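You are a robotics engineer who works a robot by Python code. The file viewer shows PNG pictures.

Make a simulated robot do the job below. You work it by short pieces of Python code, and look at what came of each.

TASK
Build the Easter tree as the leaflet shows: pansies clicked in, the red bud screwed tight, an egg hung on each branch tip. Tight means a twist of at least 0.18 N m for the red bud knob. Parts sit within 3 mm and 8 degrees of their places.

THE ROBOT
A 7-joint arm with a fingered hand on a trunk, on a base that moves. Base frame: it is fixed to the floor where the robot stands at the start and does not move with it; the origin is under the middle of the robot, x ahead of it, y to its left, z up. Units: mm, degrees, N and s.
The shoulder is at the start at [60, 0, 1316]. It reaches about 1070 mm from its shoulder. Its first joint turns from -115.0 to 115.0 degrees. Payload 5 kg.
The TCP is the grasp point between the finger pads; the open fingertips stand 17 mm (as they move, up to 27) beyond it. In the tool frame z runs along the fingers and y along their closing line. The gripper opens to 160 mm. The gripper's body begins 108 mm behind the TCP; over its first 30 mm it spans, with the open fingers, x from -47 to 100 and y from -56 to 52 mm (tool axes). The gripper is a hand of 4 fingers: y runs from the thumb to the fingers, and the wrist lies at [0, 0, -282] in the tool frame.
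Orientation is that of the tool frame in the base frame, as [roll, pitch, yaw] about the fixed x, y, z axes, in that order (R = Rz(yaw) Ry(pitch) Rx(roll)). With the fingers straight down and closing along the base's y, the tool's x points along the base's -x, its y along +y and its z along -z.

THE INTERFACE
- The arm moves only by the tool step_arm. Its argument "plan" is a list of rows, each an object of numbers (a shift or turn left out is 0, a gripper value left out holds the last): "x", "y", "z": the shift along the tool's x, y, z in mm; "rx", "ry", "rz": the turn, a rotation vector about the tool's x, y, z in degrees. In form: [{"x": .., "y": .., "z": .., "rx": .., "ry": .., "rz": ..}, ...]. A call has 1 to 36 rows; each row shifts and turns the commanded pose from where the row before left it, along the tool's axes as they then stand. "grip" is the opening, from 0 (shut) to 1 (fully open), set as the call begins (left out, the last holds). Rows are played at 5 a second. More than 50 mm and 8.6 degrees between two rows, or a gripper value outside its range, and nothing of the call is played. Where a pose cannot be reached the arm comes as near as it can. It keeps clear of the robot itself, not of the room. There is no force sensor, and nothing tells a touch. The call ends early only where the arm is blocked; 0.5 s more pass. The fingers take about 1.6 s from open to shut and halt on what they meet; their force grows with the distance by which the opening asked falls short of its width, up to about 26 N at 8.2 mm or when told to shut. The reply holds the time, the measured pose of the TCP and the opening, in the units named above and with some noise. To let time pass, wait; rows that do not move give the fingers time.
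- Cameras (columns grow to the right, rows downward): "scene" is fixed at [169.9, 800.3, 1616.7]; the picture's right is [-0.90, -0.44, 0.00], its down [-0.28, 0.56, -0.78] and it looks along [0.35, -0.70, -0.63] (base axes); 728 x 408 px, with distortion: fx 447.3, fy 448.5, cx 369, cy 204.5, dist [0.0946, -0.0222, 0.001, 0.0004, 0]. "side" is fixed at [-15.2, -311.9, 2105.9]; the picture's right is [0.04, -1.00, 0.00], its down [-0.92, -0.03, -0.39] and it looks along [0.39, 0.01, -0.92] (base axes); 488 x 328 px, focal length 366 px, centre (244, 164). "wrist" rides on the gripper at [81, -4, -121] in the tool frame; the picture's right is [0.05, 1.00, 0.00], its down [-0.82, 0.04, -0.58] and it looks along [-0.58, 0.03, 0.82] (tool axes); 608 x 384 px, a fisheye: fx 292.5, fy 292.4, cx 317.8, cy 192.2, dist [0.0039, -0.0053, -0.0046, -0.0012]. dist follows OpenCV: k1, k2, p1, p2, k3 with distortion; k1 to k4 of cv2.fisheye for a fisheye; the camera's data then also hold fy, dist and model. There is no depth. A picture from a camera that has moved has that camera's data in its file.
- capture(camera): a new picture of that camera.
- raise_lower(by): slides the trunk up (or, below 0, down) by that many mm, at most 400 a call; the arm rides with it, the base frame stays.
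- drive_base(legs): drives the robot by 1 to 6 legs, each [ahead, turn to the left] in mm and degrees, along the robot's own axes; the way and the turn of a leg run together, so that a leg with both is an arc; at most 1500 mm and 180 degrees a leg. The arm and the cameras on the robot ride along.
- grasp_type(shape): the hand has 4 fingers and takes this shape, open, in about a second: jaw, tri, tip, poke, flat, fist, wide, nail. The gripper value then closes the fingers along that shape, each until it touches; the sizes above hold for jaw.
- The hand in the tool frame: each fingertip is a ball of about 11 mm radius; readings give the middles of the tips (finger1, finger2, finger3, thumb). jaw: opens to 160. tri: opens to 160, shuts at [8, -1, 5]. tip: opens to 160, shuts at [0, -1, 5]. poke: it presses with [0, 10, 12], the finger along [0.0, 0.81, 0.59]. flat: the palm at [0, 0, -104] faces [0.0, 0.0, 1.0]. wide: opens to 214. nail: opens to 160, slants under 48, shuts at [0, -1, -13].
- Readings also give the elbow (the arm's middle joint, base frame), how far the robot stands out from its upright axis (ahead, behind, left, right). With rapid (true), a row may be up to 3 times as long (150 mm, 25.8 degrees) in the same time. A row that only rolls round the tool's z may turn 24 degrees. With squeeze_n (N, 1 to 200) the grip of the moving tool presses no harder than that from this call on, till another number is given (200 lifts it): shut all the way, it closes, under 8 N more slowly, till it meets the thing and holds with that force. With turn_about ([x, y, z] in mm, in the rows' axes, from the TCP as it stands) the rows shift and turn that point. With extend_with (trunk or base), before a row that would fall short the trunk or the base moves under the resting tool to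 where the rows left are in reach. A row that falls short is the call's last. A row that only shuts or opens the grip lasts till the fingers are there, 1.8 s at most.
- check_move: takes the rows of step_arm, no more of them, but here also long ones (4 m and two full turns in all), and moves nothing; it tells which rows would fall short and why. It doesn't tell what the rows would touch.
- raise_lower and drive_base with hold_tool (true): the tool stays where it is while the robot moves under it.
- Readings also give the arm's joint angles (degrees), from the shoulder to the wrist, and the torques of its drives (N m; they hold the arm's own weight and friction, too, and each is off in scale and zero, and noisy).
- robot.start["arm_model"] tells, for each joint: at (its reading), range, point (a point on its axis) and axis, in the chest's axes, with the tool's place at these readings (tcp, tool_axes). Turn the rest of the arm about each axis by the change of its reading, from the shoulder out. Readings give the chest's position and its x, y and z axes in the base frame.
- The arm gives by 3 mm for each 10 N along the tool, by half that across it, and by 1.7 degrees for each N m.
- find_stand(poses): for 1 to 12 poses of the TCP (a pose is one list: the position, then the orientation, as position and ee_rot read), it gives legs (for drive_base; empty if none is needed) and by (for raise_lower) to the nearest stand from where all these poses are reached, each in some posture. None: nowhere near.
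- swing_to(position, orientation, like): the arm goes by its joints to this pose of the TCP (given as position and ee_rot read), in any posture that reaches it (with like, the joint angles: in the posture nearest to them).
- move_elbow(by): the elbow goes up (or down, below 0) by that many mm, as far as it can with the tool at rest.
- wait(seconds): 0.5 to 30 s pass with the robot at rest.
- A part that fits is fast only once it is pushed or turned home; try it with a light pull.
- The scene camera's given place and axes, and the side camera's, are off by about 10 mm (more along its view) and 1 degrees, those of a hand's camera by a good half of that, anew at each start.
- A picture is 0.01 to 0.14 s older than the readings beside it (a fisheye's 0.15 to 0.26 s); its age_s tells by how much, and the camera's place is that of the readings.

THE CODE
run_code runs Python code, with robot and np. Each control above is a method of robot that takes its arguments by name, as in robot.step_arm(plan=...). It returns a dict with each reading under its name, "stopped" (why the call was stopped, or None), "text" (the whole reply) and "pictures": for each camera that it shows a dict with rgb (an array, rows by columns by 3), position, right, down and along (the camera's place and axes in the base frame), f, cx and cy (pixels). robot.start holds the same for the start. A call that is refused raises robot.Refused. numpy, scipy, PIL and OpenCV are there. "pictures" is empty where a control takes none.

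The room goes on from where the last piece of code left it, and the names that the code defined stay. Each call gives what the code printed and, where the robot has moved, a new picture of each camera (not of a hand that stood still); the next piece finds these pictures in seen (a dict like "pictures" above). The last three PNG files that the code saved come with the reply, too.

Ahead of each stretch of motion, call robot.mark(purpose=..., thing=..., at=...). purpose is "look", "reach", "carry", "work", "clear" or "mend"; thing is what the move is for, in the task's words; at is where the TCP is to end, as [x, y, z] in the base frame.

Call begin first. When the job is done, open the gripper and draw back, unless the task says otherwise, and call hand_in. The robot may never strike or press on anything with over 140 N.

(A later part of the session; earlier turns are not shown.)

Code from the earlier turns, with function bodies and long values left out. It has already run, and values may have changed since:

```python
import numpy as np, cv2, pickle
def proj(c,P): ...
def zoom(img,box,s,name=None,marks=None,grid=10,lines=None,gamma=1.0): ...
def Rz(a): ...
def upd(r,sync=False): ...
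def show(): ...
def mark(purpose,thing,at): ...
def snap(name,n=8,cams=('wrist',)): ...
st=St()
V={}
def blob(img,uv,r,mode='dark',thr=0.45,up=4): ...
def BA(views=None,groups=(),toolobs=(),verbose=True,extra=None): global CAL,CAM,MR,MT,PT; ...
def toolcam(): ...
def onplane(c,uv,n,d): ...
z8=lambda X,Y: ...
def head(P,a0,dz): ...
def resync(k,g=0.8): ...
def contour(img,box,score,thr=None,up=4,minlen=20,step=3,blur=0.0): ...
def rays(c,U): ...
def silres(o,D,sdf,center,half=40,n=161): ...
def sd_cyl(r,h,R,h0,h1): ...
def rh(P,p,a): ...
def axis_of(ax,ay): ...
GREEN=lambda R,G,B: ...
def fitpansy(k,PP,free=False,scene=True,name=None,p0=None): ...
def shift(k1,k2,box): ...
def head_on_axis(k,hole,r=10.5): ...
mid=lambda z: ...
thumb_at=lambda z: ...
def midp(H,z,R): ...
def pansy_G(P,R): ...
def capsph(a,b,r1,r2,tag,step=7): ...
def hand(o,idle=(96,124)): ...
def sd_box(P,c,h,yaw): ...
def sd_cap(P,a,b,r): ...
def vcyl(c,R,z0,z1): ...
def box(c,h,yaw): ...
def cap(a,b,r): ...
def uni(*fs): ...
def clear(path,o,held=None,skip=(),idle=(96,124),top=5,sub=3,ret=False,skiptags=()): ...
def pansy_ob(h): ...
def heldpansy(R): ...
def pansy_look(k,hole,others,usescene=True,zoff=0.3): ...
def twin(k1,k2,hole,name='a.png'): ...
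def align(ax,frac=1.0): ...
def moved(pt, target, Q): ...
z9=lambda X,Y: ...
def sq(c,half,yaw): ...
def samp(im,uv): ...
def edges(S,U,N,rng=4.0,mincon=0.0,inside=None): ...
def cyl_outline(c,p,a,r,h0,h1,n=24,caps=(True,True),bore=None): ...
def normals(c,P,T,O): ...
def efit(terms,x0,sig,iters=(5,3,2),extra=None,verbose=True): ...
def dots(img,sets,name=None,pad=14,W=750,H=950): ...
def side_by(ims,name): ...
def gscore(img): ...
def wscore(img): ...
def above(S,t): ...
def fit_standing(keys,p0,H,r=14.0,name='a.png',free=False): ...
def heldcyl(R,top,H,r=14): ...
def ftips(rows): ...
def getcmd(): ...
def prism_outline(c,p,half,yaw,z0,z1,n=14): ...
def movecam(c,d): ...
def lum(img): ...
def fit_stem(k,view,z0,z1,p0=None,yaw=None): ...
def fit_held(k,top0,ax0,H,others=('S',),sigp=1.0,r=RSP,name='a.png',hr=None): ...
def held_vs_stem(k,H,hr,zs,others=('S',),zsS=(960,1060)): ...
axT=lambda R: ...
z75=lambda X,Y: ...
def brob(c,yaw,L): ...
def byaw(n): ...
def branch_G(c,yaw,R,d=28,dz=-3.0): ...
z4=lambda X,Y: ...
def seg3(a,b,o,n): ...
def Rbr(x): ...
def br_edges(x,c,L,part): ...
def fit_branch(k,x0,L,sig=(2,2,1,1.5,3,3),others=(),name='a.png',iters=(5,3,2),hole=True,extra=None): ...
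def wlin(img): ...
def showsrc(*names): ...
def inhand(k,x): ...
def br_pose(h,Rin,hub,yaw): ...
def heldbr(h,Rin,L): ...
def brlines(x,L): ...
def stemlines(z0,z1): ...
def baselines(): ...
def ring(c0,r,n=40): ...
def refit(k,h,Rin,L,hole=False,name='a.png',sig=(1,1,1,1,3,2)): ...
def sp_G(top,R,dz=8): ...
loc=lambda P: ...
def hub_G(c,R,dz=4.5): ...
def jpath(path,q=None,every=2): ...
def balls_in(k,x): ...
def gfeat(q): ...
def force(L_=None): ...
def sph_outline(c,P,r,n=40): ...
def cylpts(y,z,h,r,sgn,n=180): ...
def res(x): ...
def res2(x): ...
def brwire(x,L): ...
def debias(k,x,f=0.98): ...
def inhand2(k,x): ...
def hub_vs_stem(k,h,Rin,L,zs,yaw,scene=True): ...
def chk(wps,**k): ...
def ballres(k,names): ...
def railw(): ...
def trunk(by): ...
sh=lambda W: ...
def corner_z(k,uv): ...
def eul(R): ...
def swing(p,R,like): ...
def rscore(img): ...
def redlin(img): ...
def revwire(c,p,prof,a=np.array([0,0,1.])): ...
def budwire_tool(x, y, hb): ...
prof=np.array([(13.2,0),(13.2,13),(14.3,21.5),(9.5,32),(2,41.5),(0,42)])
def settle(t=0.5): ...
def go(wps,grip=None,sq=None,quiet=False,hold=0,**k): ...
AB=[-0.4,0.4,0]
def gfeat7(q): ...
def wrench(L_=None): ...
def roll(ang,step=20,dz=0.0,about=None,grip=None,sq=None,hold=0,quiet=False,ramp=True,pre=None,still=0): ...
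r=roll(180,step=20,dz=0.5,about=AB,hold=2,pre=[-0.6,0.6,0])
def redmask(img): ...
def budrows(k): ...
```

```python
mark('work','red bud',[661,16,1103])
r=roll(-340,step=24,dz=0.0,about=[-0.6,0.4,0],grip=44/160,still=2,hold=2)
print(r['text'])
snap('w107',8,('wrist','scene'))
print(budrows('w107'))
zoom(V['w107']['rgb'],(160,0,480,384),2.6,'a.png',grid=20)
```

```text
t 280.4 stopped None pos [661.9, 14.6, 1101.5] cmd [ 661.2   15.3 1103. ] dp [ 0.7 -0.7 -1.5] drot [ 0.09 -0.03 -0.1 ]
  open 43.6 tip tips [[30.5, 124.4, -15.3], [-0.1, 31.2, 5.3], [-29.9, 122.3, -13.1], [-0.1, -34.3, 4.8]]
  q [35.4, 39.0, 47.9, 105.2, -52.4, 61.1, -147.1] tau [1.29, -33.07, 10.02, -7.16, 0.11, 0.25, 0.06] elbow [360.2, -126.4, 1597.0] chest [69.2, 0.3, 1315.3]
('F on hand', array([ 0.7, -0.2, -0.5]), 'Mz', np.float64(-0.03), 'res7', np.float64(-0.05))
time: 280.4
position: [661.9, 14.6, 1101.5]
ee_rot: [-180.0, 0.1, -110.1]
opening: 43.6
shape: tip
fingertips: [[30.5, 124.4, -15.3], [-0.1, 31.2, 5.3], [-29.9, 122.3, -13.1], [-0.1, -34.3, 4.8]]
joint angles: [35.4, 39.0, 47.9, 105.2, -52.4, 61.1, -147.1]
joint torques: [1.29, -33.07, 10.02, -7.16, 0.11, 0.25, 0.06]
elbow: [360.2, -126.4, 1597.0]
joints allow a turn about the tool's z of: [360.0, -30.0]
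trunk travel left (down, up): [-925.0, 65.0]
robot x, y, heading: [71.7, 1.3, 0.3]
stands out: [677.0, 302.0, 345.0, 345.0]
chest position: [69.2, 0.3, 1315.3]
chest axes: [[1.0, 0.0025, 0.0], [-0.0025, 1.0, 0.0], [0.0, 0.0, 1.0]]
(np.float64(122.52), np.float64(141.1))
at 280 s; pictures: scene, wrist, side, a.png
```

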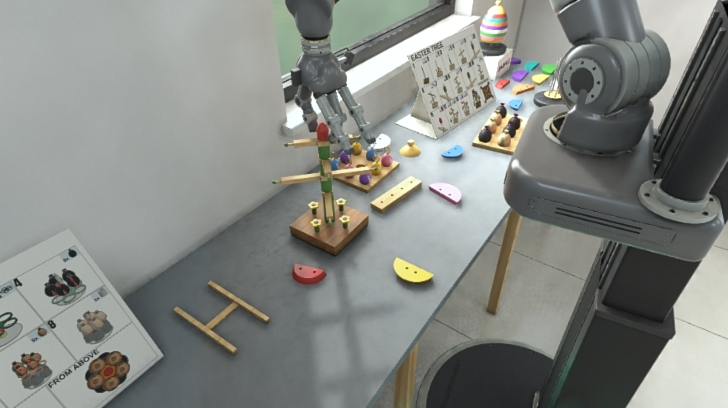

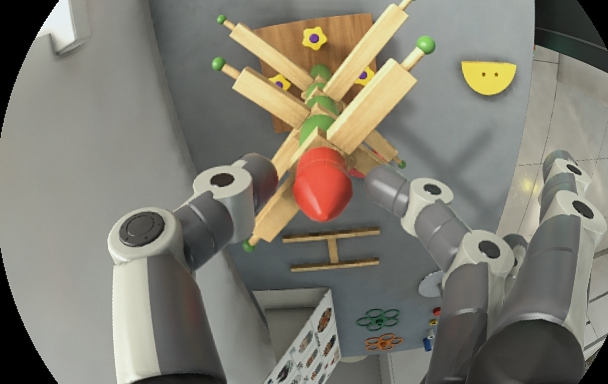

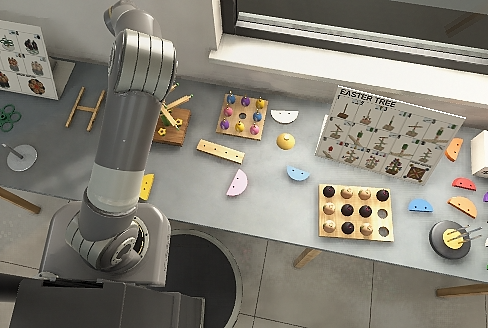

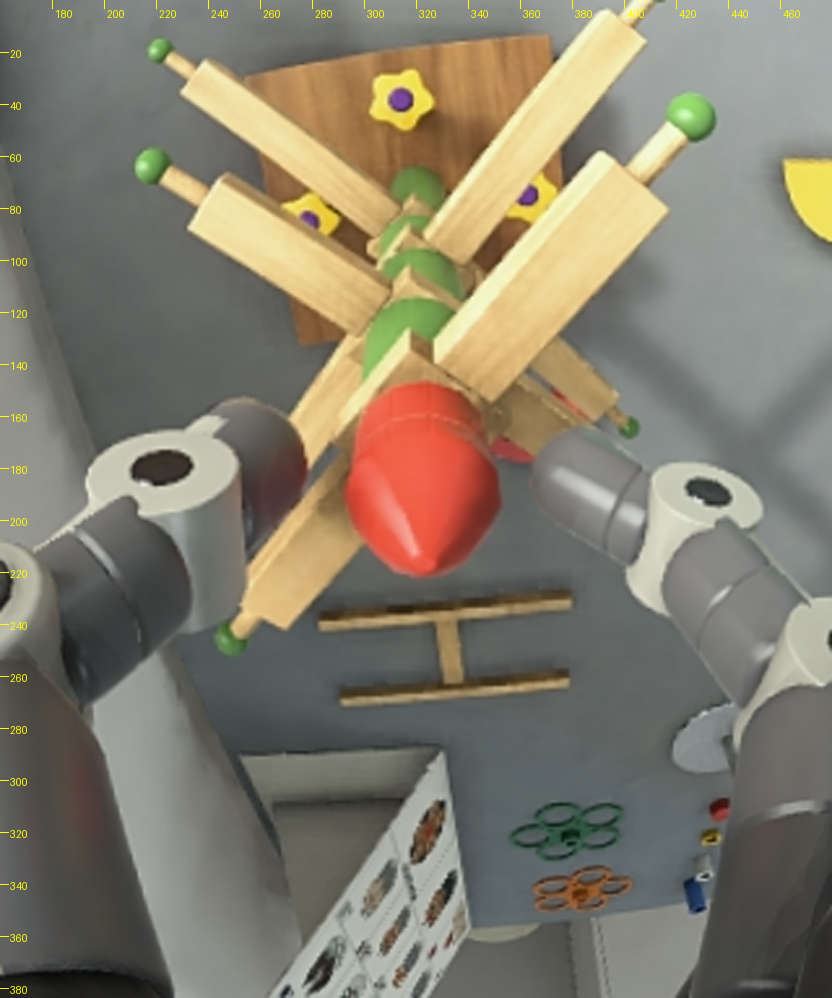

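```python
r=roll(170,step=20,dz=0.4,about=[-0.7,0.4,0],grip=0,sq=20,still=3,hold=2)
print(r['text'])
snap('w108',8,('wrist','scene'))
print(budrows('w108'))
zoom(V['w108']['rgb'],(160,0,480,384),2.6,'a.png',grid=20)
```

```text
t 284.2 stopped None pos [660.4, 16.7, 1100.7] cmd [ 660.7   16.9 1102.6] dp [-0.3 -0.2 -1.9] drot [ 0.15  0.28 -0.4 ]
  open 23.5 tip tips [[30.2, 94.6, 4.4], [-0.4, 22.0, 5.8], [-30.0, 94.3, 5.1], [0.1, -23.2, 3.2]]
  q [10.3, 30.4, 14.7, 105.3, -24.2, 53.4, 6.1] tau [2.55, -40.99, 3.91, -10.41, -0.37, -0.73, 0.07] elbow [355.6, -31.3, 1629.9] chest [69.3, 0.5, 1315.3]
('F on hand', array([-2.4,  1.6, -6.2]), 'Mz', np.float64(-0.04), 'res7', np.float64(-0.04))
time: 284.2
position: [660.4, 16.7, 1100.7]
ee_rot: [-179.7, -0.1, 79.6]
opening: 23.5
shape: tip
fingertips: [[30.2, 94.6, 4.4], [-0.4, 22.0, 5.8], [-30.0, 94.3, 5.1], [0.1, -23.2, 3.2]]
joint angles: [10.3, 30.4, 14.7, 105.3, -24.2, 53.4, 6.1]
joint torques: [2.55, -40.99, 3.91, -10.41, -0.37, -0.73, 0.07]
elbow: [355.6, -31.3, 1629.9]
joints allow a turn about the tool's z of: [280.0, -200.0]
trunk travel left (down, up): [-925.0, 65.0]
robot x, y, heading: [71.7, 1.3, 0.3]
stands out: [704.0, 302.0, 345.0, 345.0]
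chest position: [69.3, 0.5, 1315.3]
chest axes: [[1.0, 0.0025, -0.0002], [-0.0025, 1.0, -0.0002], [0.0002, 0.0002, 1.0]]
(np.float64(122.6), np.float64(141.41))
at 284 s; pictures: scene, wrist, side, a.png
```

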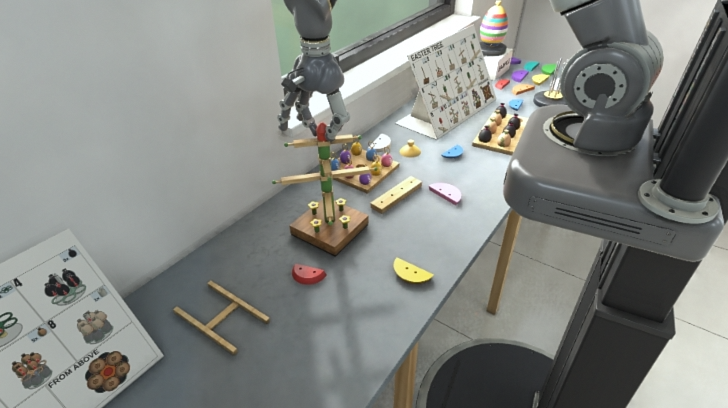

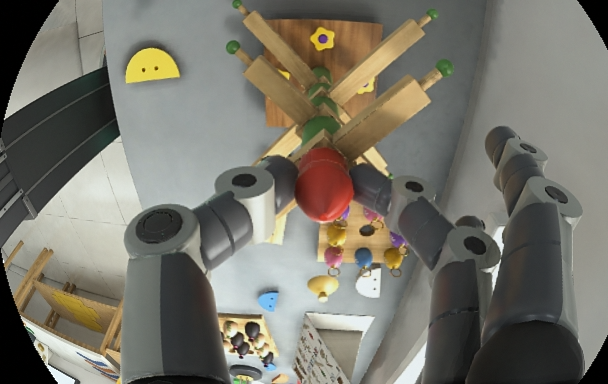

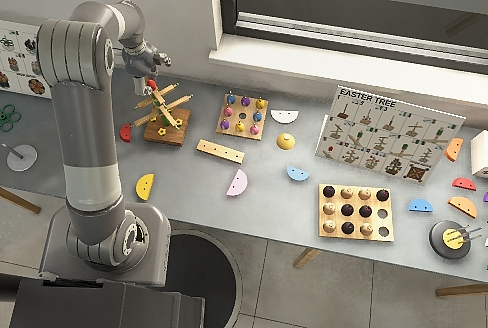

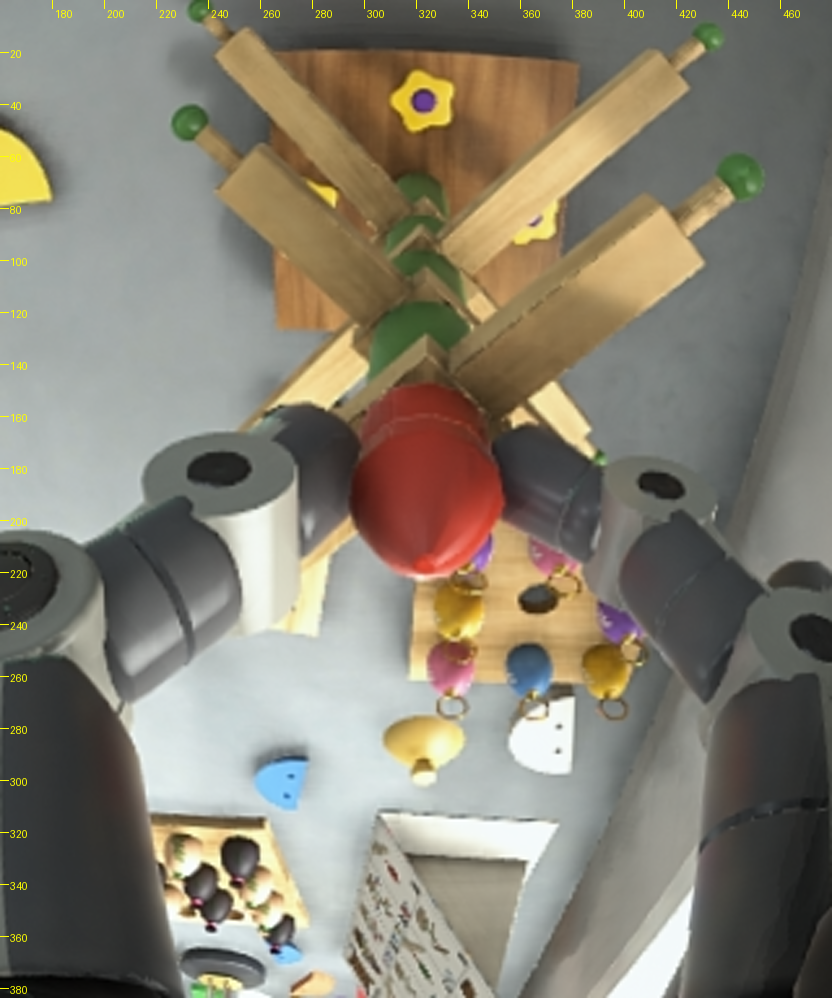

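```python
def tips_scene(k):
    im=V[k+'_scene']['rgb']; out=[]
    for uv,r_ in (((273.5,181.5),2.2),((285.5,144.3),2.0),((329.7,222.8),2.2)):
        out.append(blob(im,uv,r_,'green').round(2))
    return np.array(out)
for k in ('w105','w106','w107','w108'): print(k,tips_scene(k).ravel())
T0=tips_scene('w107')
nn=109
for i in range(3):
    r=roll(30,step=15,dz=0.15,about=[-0.7,0.4,0],pre=[0,0,-2.6] if i==0 else None,quiet=True,ramp=False)
    snap('t%d'%nn,1,('wrist','scene')); d=tips_scene('t%d'%nn)-T0; w=wrench()
    print(nn,st.p,st.q[6],w,d.ravel().round(2),budrows('t%d'%nn)); nn+=1
    if abs(w[3])>0.14 or np.abs(d).max()>0.8: break
```

```text
w105 [273.63 181.39 285.89 143.88 330.   222.3 ]
w106 [273.57 181.39 285.94 144.03 329.96 222.33]
w107 [273.61 181.44 285.75 144.03 329.95 222.27]
w108 [273.62 181.46 285.84 143.98 330.03 222.24]
109 [ 660.9   16.8 1100.2] 32.5 ('F on hand', array([-2.4,  0.2,  0.2]), 'Mz', np.float64(-0.09), 'res7', np.float64(-0.07)) [ 0.   -0.04  0.08  0.08 -0.02  0.01] (np.float64(121.4), np.float64(145.26))
110 [ 661.4   16.7 1099.5] 58.4 ('F on hand', array([-1.9,  1.2,  4.1]), 'Mz', np.float64(-0.02), 'res7', np.float64(-0.01)) [ 0.02 -0.05  0.06 -0.03  0.02 -0.01] (np.float64(121.03), np.float64(145.92))
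111 [ 661.9   16.2 1099.4] 85.0 ('F on hand', array([-2.6,  1.7,  5.4]), 'Mz', np.float64(-0.02), 'res7', np.float64(-0.05)) [ 0.01  0.    0.14 -0.06  0.05  0.05] (np.float64(122.35), np.float64(141.55))
at 287 s; pictures: scene, wrist, side
```

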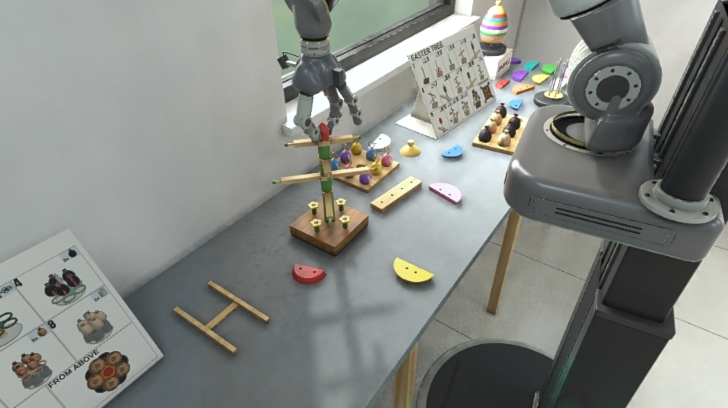

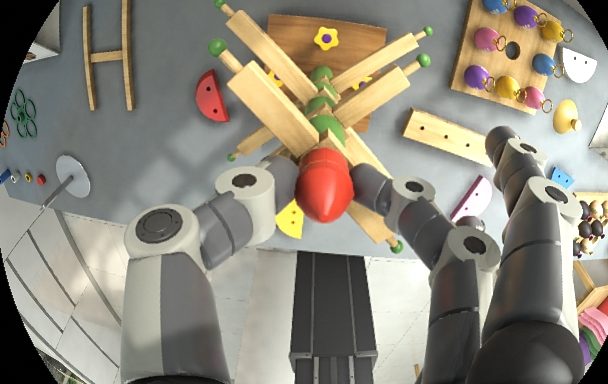

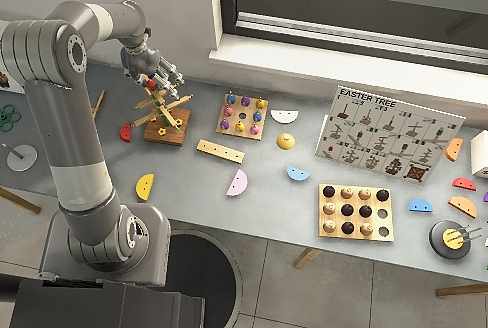

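```python
for i in range(2):
    r=roll(40,step=20,dz=0.0,about=[-0.7,0.4,0],pre=[-0.3,0.2,0.5] if i==0 else None,quiet=True,ramp=False)
    snap('t%d'%nn,1,('wrist','scene')); d=tips_scene('t%d'%nn)-T0; w=wrench()
    print(nn,st.p,st.q[6],w,d.ravel().round(2),budrows('t%d'%nn)); nn+=1
    if abs(w[3])>0.14 or np.abs(d).max()>0.8: break
print(st.r['text'])
snap('w113',8,('wrist','scene'))
zoom(V['w113']['rgb'],(240,90,410,240),6,'a.png',grid=20)
side_by([zoom(V[k+'_scene']['rgb'],(295,100,350,165),8,grid=10) for k in ('w106','w113')],'b.png')
```

```text
112 [ 662.5   16.1 1100.1] 119.6 ('F on hand', array([1.7, 1.4, 1.3]), 'Mz', np.float64(0.05), 'res7', np.float64(-0.01)) [ 0.01 -0.05  0.15 -0.04 -0.01  0.04] (np.float64(122.74), np.float64(141.53))
113 [ 661.7   15.6 1100.6] 153.2 ('F on hand', array([ 0.8, -0.1,  0.9]), 'Mz', np.float64(-0.08), 'res7', np.float64(-0.07)) [-0.02 -0.04  0.2  -0.06  0.    0.04] (np.float64(122.73), np.float64(141.47))
time: 288.8
position: [661.7, 15.6, 1100.6]
ee_rot: [-179.9, 0.2, -90.6]
opening: 23.2
shape: tip
fingertips: [[30.2, 94.6, 4.4], [-0.4, 22.0, 5.8], [-30.0, 94.3, 5.1], [0.1, -23.2, 3.2]]
joint angles: [-21.7, 32.1, -25.4, 105.3, 4.0, 54.4, 153.2]
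joint torques: [1.43, -33.62, -1.44, -7.43, -0.11, 0.29, 0.04]
elbow: [354.1, 70.6, 1624.3]
joints allow a turn about the tool's z of: [110.0, -360.0]
trunk travel left (down, up): [-925.0, 65.0]
robot x, y, heading: [71.7, 1.3, 0.3]
stands out: [671.0, 302.0, 345.0, 345.0]
chest position: [69.6, -0.9, 1315.6]
chest axes: [[1.0, 0.0024, -0.0001], [-0.0024, 1.0, 0.0], [0.0001, 0.0, 1.0]]
at 289 s; pictures: scene, wrist, side, a.png, b.png
```

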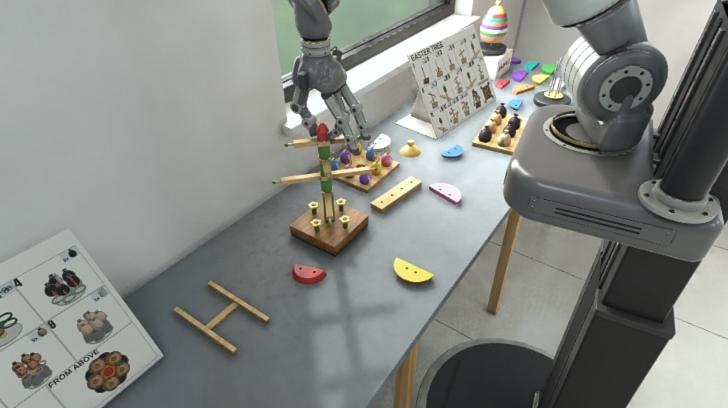

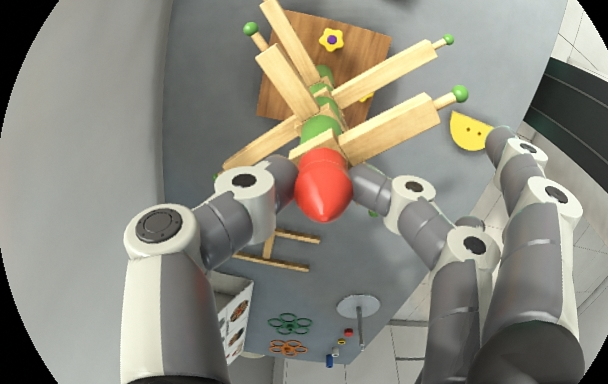

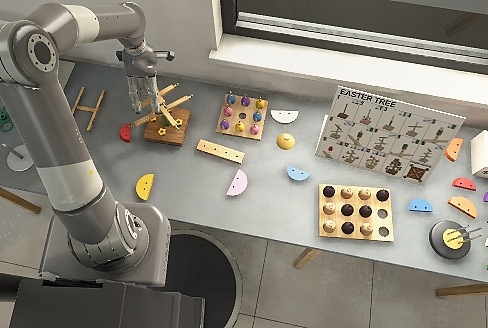

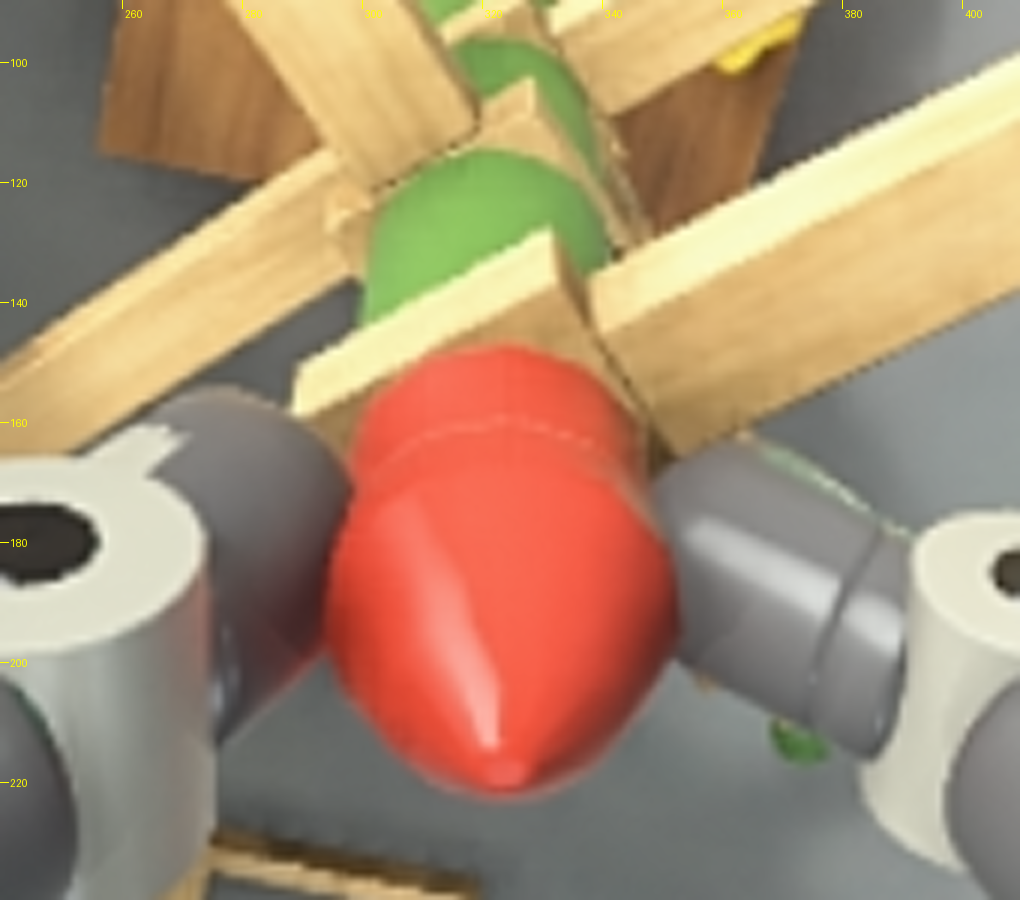

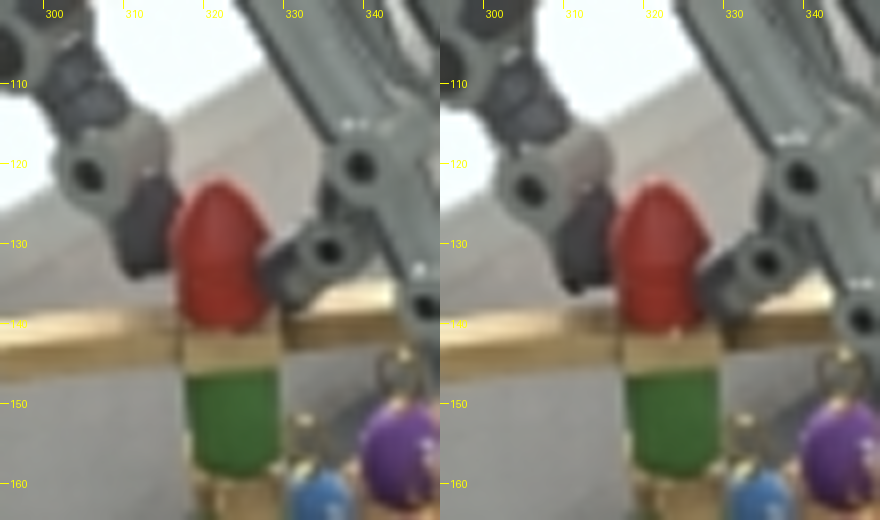

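```python
print(st.cp)
r=roll(-340,step=24,dz=-2.4,about=[-0.6,0.4,0],grip=42/160,still=2,hold=1)
snap('w114',2,('wrist','scene'))
print(budrows('w114'),tips_scene('w114')-T0)
zoom(V['w114']['rgb'],(240,90,410,240),5,'a.png',grid=20)
```

```text
[ 661.11582745   15.60781676 1100.05      ]
t 293.6 stopped None pos [661.9, 14.2, 1103.0] cmd [ 660.9   15.5 1102.4] dp [ 1.  -1.3  0.6] drot [ 0.09 -0.03  0.4 ]
  open 41.0 tip tips [[29.8, 125.3, -15.5], [-0.2, 31.1, 6.2], [-29.5, 125.0, -14.9], [0.1, -33.0, 3.9]]
  q [35.4, 39.0, 47.8, 105.2, -52.3, 61.0, -147.5] tau [1.95, -32.96, 10.28, -7.14, 0.14, 0.1, 0.13] elbow [365.3, -126.5, 1598.8] chest [70.0, -0.4, 1315.9]
('F on hand', array([ 0.4, -0.1, -0.4]), 'Mz', np.float64(0.06), 'res7', np.float64(0.02))
(np.float64(122.68), np.float64(141.52)) [[0.02 0.  ]
 [0.08 1.42]
 [0.01 0.03]]
at 294 s; pictures: scene, wrist, side, a.png
```

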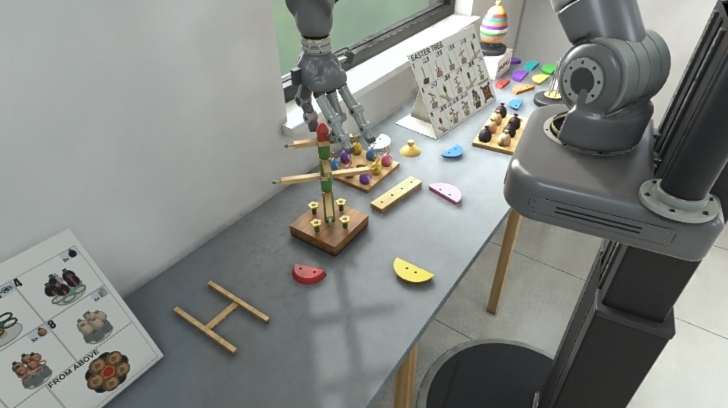

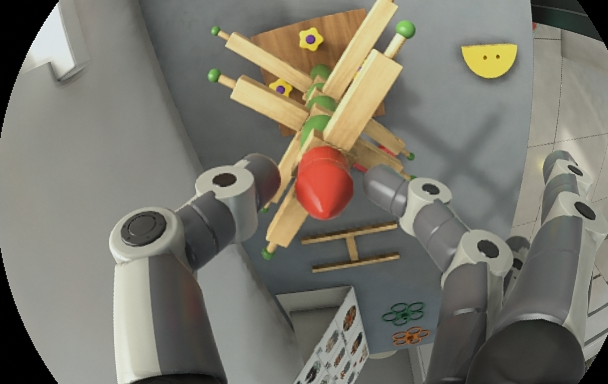

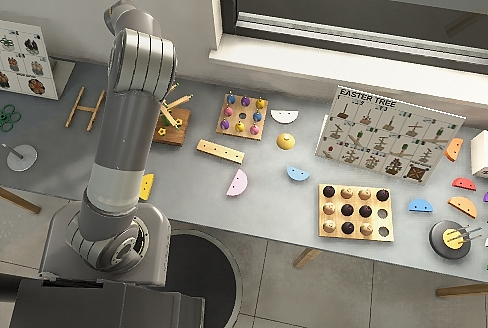

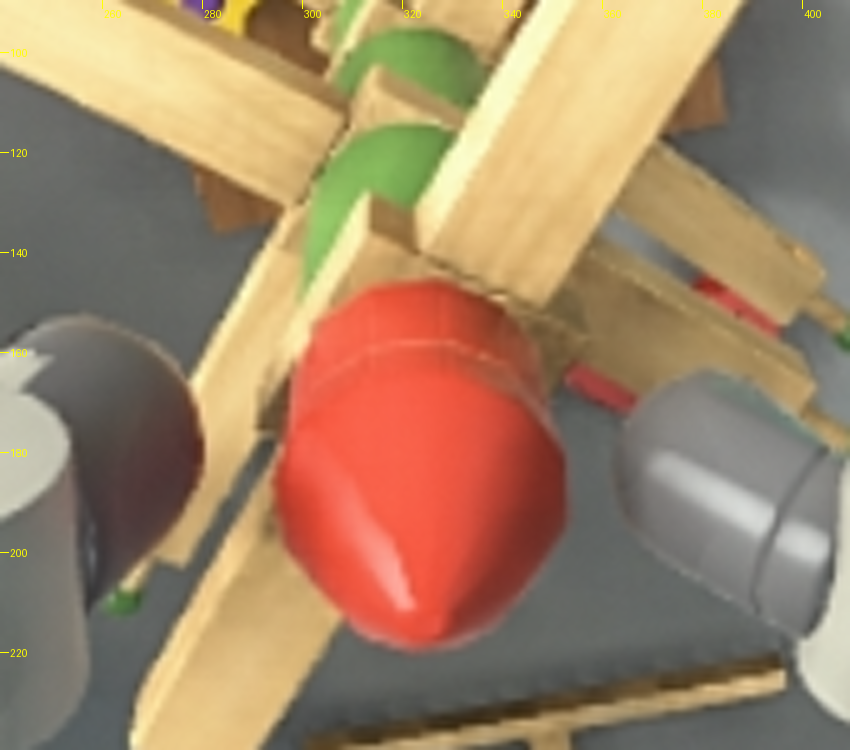

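```python
T1=tips_scene('w114')
for i,(a,dz) in enumerate([(80,0.4),(50,0.2),(50,0.2),(40,0.1),(40,0.1),(40,0.1),(40,0.1)]):
    r=roll(a,step=20,dz=dz,about=[-0.7,0.4,0],grip=0 if i==0 else None,sq=22 if i==0 else None,still=3 if i==0 else 0,pre=[0,0,-0.6] if i==0 else None,quiet=True,ramp=False)
    snap('t%d'%nn,1,('wrist','scene')); d=tips_scene('t%d'%nn)-T1; w=wrench()
    print(nn,st.p,st.q[6],w,d.ravel().round(2),budrows('t%d'%nn)); nn+=1
    if abs(w[3])>0.14 or np.abs(d[[0,2]]).max()>0.6 or np.abs(d[1]).max()>0.8: break
print(st.r['text'])
```

```text
114 [ 658.6   16.2 1100.7] -73.8 ('F on hand', array([-0.5, -0.3, -1.2]), 'Mz', np.float64(-0.05), 'res7', np.float64(-0.08)) [-0.02  0.04 -0.96 -4.82 -0.01 -0.02] (np.float64(122.94), np.float64(141.44))
time: 296.4
position: [658.6, 16.2, 1100.7]
ee_rot: [-180.0, 0.0, 169.8]
opening: 24.1
shape: tip
fingertips: [[30.1, 95.2, 4.2], [-0.2, 21.9, 6.1], [-29.7, 101.9, 1.6], [0.1, -23.3, 3.5]]
joint angles: [25.4, 33.8, 33.9, 105.6, -39.5, 56.2, -73.8]
joint torques: [2.18, -34.47, 8.57, -7.65, 0.05, -0.24, 0.03]
elbow: [358.4, -81.3, 1617.9]
joints allow a turn about the tool's z of: [360.0, -110.0]
trunk travel left (down, up): [-925.0, 65.0]
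robot x, y, heading: [71.7, 1.3, 0.3]
stands out: [651.0, 302.0, 345.0, 345.0]
chest position: [69.8, -0.1, 1315.5]
chest axes: [[1.0, 0.0025, 0.0001], [-0.0025, 1.0, -0.0002], [-0.0001, 0.0002, 1.0]]
at 296 s; pictures: scene, wrist, side
```

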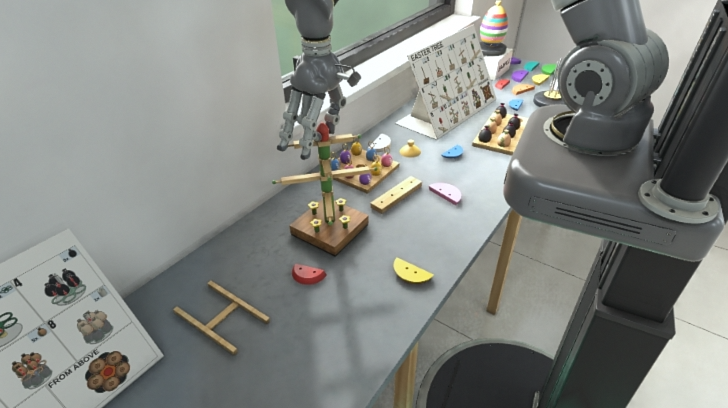

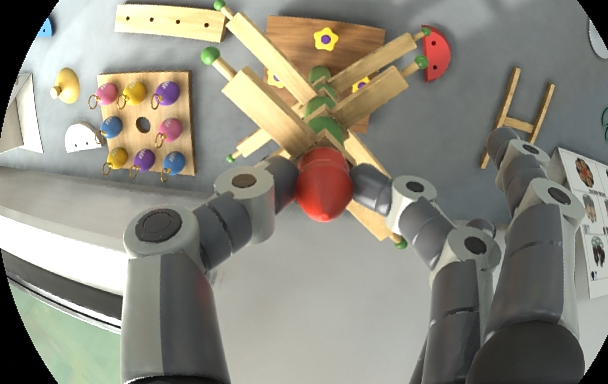

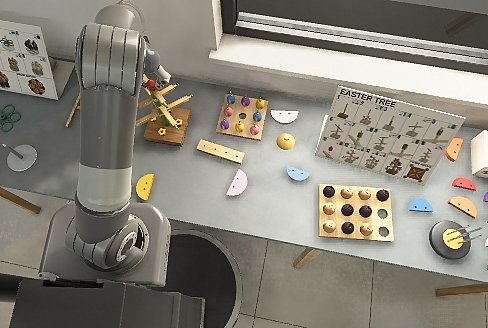

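```python
for i,(a,dz) in enumerate([(60,0.1),(50,0.1),(40,0.1),(40,0.1),(35,0.1),(35,0.1)]):
    r=roll(a,step=20,dz=dz,about=[-0.7,0.4,0],quiet=True,ramp=False)
    snap('t%d'%nn,1,('wrist','scene')); d=tips_scene('t%d'%nn)-T1; w=wrench()
    print(nn,st.p,st.q[6],w,d.ravel().round(2),budrows('t%d'%nn)); nn+=1
    if abs(w[3])>0.14 or np.abs(d[[0,2]]).max()>0.6: break
print(st.r['text'])
```

```text
115 [ 659.6   16.  1101.7] -20.6 ('F on hand', array([-3.2,  0.8, -0.6]), 'Mz', np.float64(-0.01), 'res7', np.float64(-0.04)) [0.06 0.05 0.08 0.14 0.03 0.  ] (np.float64(123.01), np.float64(141.59))
116 [ 661.5   16.9 1102.5] 23.3 ('F on hand', array([-1.2,  0.5, -3. ]), 'Mz', np.float64(-0.06), 'res7', np.float64(-0.01)) [ 0.02  0.05 -0.02  0.04  0.03 -0.02] (np.float64(122.28), np.float64(143.15))
117 [ 662.5   16.9 1100.9] 59.0 ('F on hand', array([ 2.2,  1. , -3.5]), 'Mz', np.float64(-0.1), 'res7', np.float64(-0.13)) [ 0.02  0.01 -0.01  0.02 -0.01 -0.03] (np.float64(121.17), np.float64(146.13))
118 [ 662.6   15.8 1101.2] 94.0 ('F on hand', array([ 2.1,  0.8, -2.2]), 'Mz', np.float64(-0.06), 'res7', np.float64(-0.09)) [0.01 0.03 0.   0.01 0.   0.04] (np.float64(123.05), np.float64(141.69))
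119 [ 661.9   13.8 1100.6] 123.6 ('F on hand', array([ 3.5, -0.7,  0.5]), 'Mz', np.float64(0.03), 'res7', np.float64(0.07)) [ 0.    0.03  0.01  0.   -0.05  0.05] (np.float64(123.3), np.float64(141.7))
120 [ 662.    14.6 1101.1] 153.8 ('F on hand', array([ 3.4, -1.4,  0. ]), 'Mz', np.float64(-0.03), 'res7', np.float64(-0.06)) [0.02 0.02 0.   0.02 0.01 0.  ] (np.float64(123.29), np.float64(141.68))
time: 301.8
position: [662.0, 14.6, 1101.1]
ee_rot: [-179.8, 0.0, -90.3]
opening: 24.1
shape: tip
fingertips: [[30.1, 95.2, 4.2], [-0.2, 21.9, 6.1], [-29.7, 101.9, 1.6], [0.1, -23.3, 3.5]]
joint angles: [-20.7, 31.8, -24.2, 105.3, 3.0, 54.2, 153.8]
joint torques: [1.04, -33.41, -0.25, -6.64, 0.1, 1.1, 0.05]
elbow: [354.8, 69.9, 1622.5]
joints allow a turn about the tool's z of: [110.0, -360.0]
trunk travel left (down, up): [-925.0, 65.0]
robot x, y, heading: [71.7, 1.3, 0.3]
stands out: [671.0, 302.0, 345.0, 345.0]
chest position: [70.7, 0.4, 1314.0]
chest axes: [[1.0, 0.0024, -0.0004], [-0.0024, 1.0, 0.0], [0.0004, 0.0, 1.0]]
at 302 s; pictures: scene, wrist, side
```

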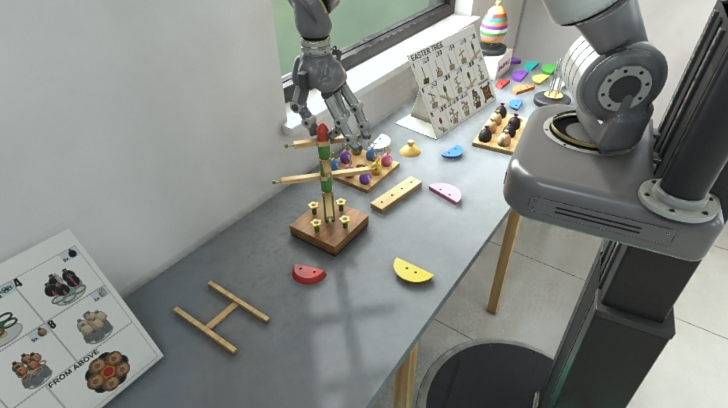

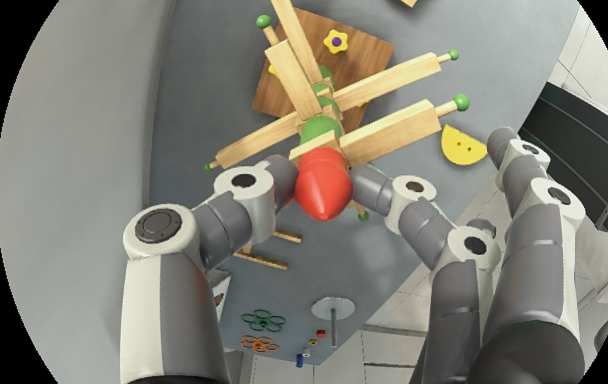

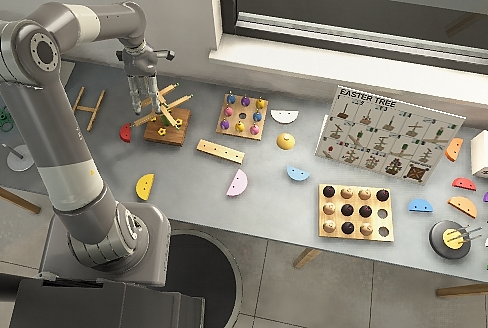

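```python
snap('w115',10,('wrist','scene'))
print(budrows('w115'))
side_by([zoom(V[k]['rgb'],(280,120,366,232),5,grid=20) for k in ('w106','w113','w115')],'a.png')
side_by([zoom(V[k]['rgb'],(290,140,356,226),3.6,grid=0) for k in ('t114','t115','t116','t117','t118','t119','t120')],'b.png')
side_by([zoom(V[k+'_scene']['rgb'],(305,112,340,155),12,grid=10) for k in ('w106','w113','w115')],'c.png')
```

```text
(np.float64(123.29), np.float64(141.69))
at 302 s; pictures: a.png, b.png, c.png
```

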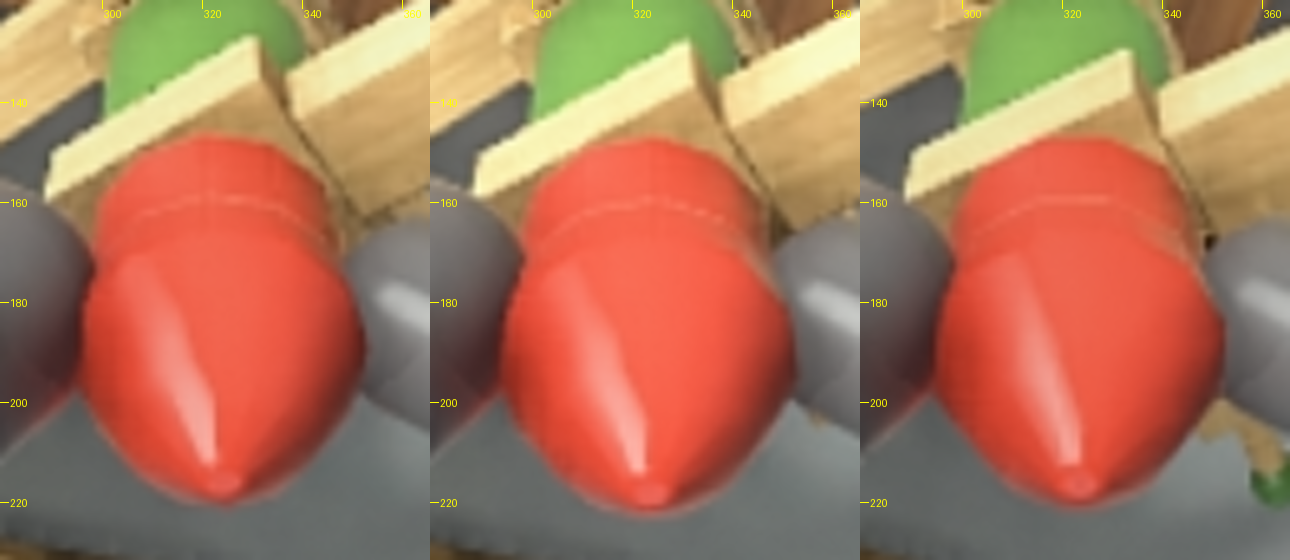

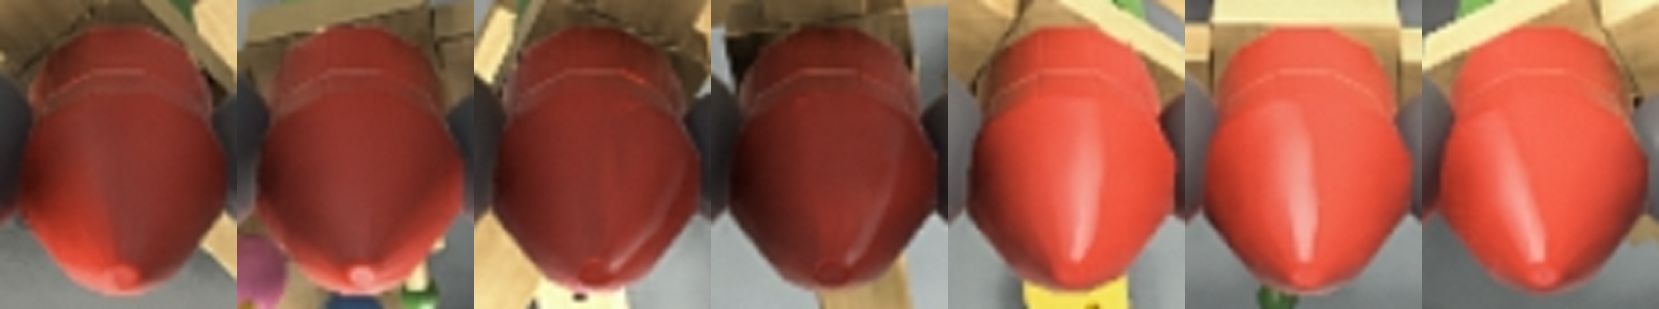

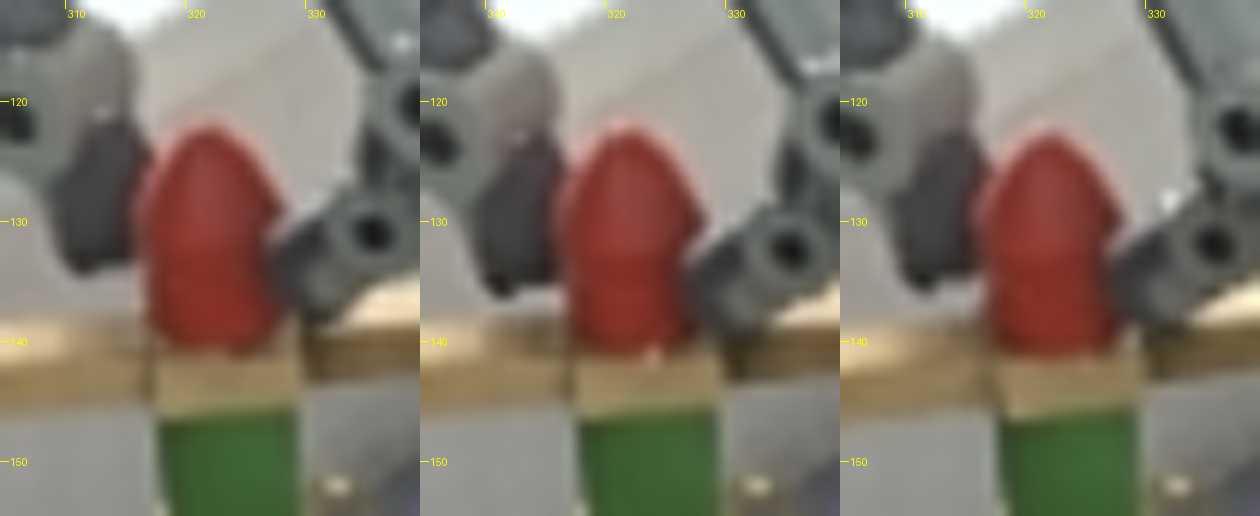

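```python
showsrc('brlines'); print(prof)
zoom(V['t119']['rgb'],(285,120,365,180),14,'a.png',grid=5)
zoom(V['t115']['rgb'],(285,120,365,180),14,'b.png',grid=5,gamma=0.7)
```

```text
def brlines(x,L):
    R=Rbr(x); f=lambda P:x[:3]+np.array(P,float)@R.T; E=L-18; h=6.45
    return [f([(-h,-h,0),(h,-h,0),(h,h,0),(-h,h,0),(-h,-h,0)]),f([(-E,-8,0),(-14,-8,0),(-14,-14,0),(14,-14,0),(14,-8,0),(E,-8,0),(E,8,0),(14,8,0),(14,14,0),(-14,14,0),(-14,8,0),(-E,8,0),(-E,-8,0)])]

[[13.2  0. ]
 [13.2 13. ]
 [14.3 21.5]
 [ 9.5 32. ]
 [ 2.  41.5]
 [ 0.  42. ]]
at 302 s; pictures: a.png, b.png
```

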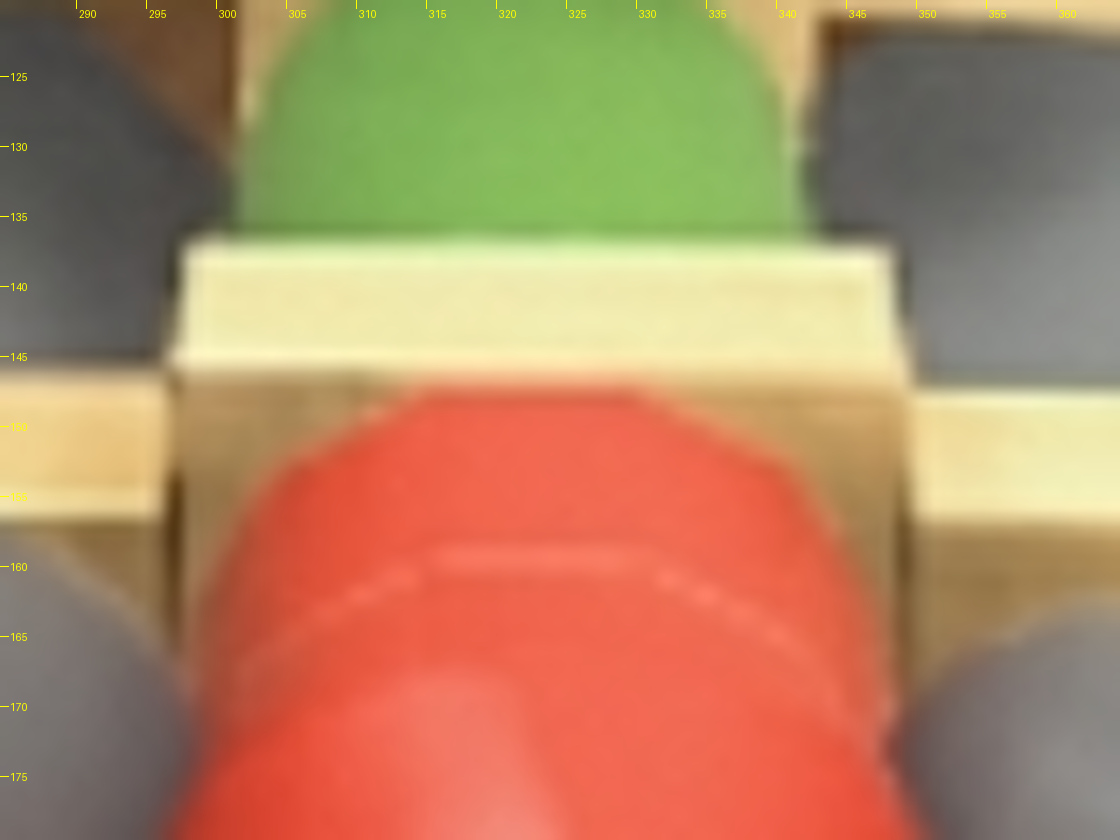

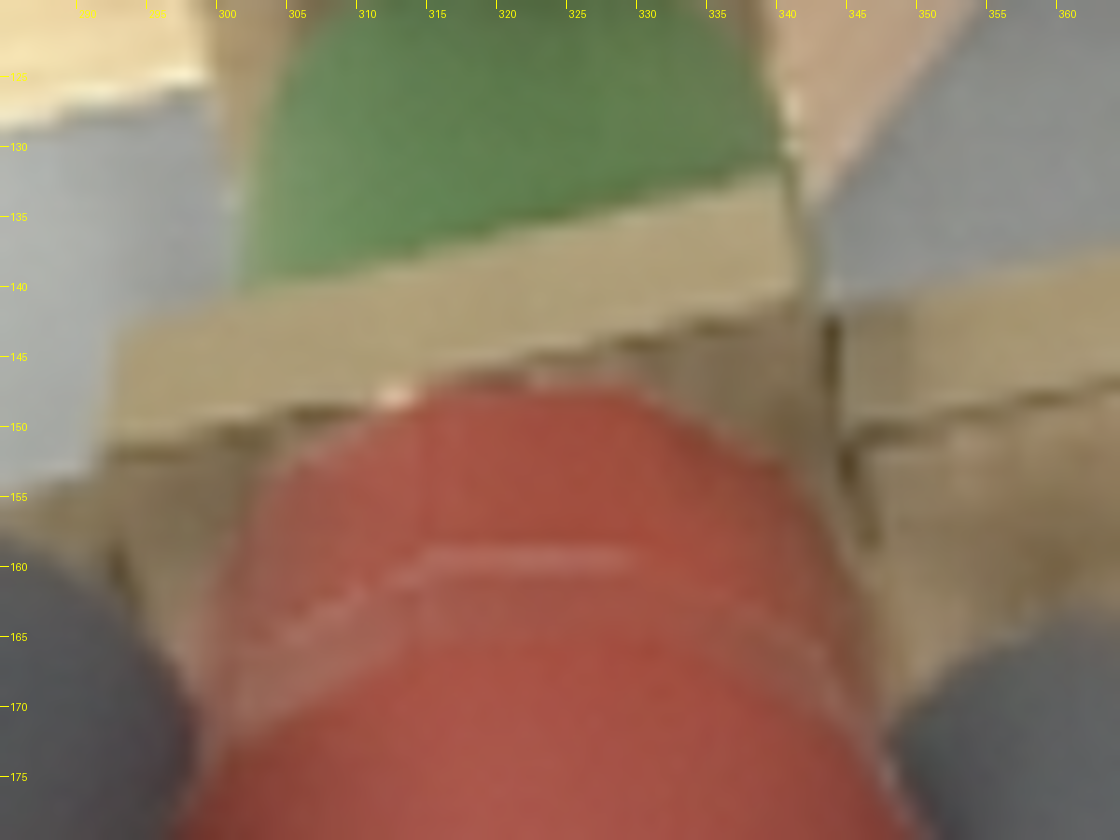

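```python
print(st.cp)
r=roll(-330,step=24,dz=0,about=[-0.6,0.4,0],grip=42/160,still=1,pre=[0,0,3.0],hold=1)
snap('w116',4,('wrist','scene'))
print(budrows('w116'),tips_scene('w116')-T1)
zoom(V['w116']['rgb'],(240,90,410,240),5,'a.png',grid=20)
```

```text
[ 661.15002946   15.60178603 1100.85      ]
t 306.4 stopped None pos [660.2, 16.5, 1103.6] cmd [ 660.8   15.5 1103.9] dp [-0.6  1.  -0.3] drot [0.14 0.04 0.3 ]
  open 42.4 tip tips [[30.3, 118.8, -10.7], [-0.1, 30.9, 5.4], [-29.9, 125.0, -15.8], [0.0, -33.2, 3.7]]
  q [33.9, 37.8, 45.8, 105.2, -50.2, 60.5, -138.6] tau [1.22, -32.62, 9.56, -7.34, 0.1, 0.25, 0.07] elbow [357.9, -121.1, 1602.9] chest [70.4, 0.4, 1313.5]
('F on hand', array([ 0.6, -0.3, -0.2]), 'Mz', np.float64(-0.03), 'res7', np.float64(-0.04))
(np.float64(125.41), np.float64(141.65)) [[ 0.06  0.  ]
 [-0.01  0.03]
 [ 0.02 -0.01]]
at 306 s; pictures: scene, wrist, side, a.png
```

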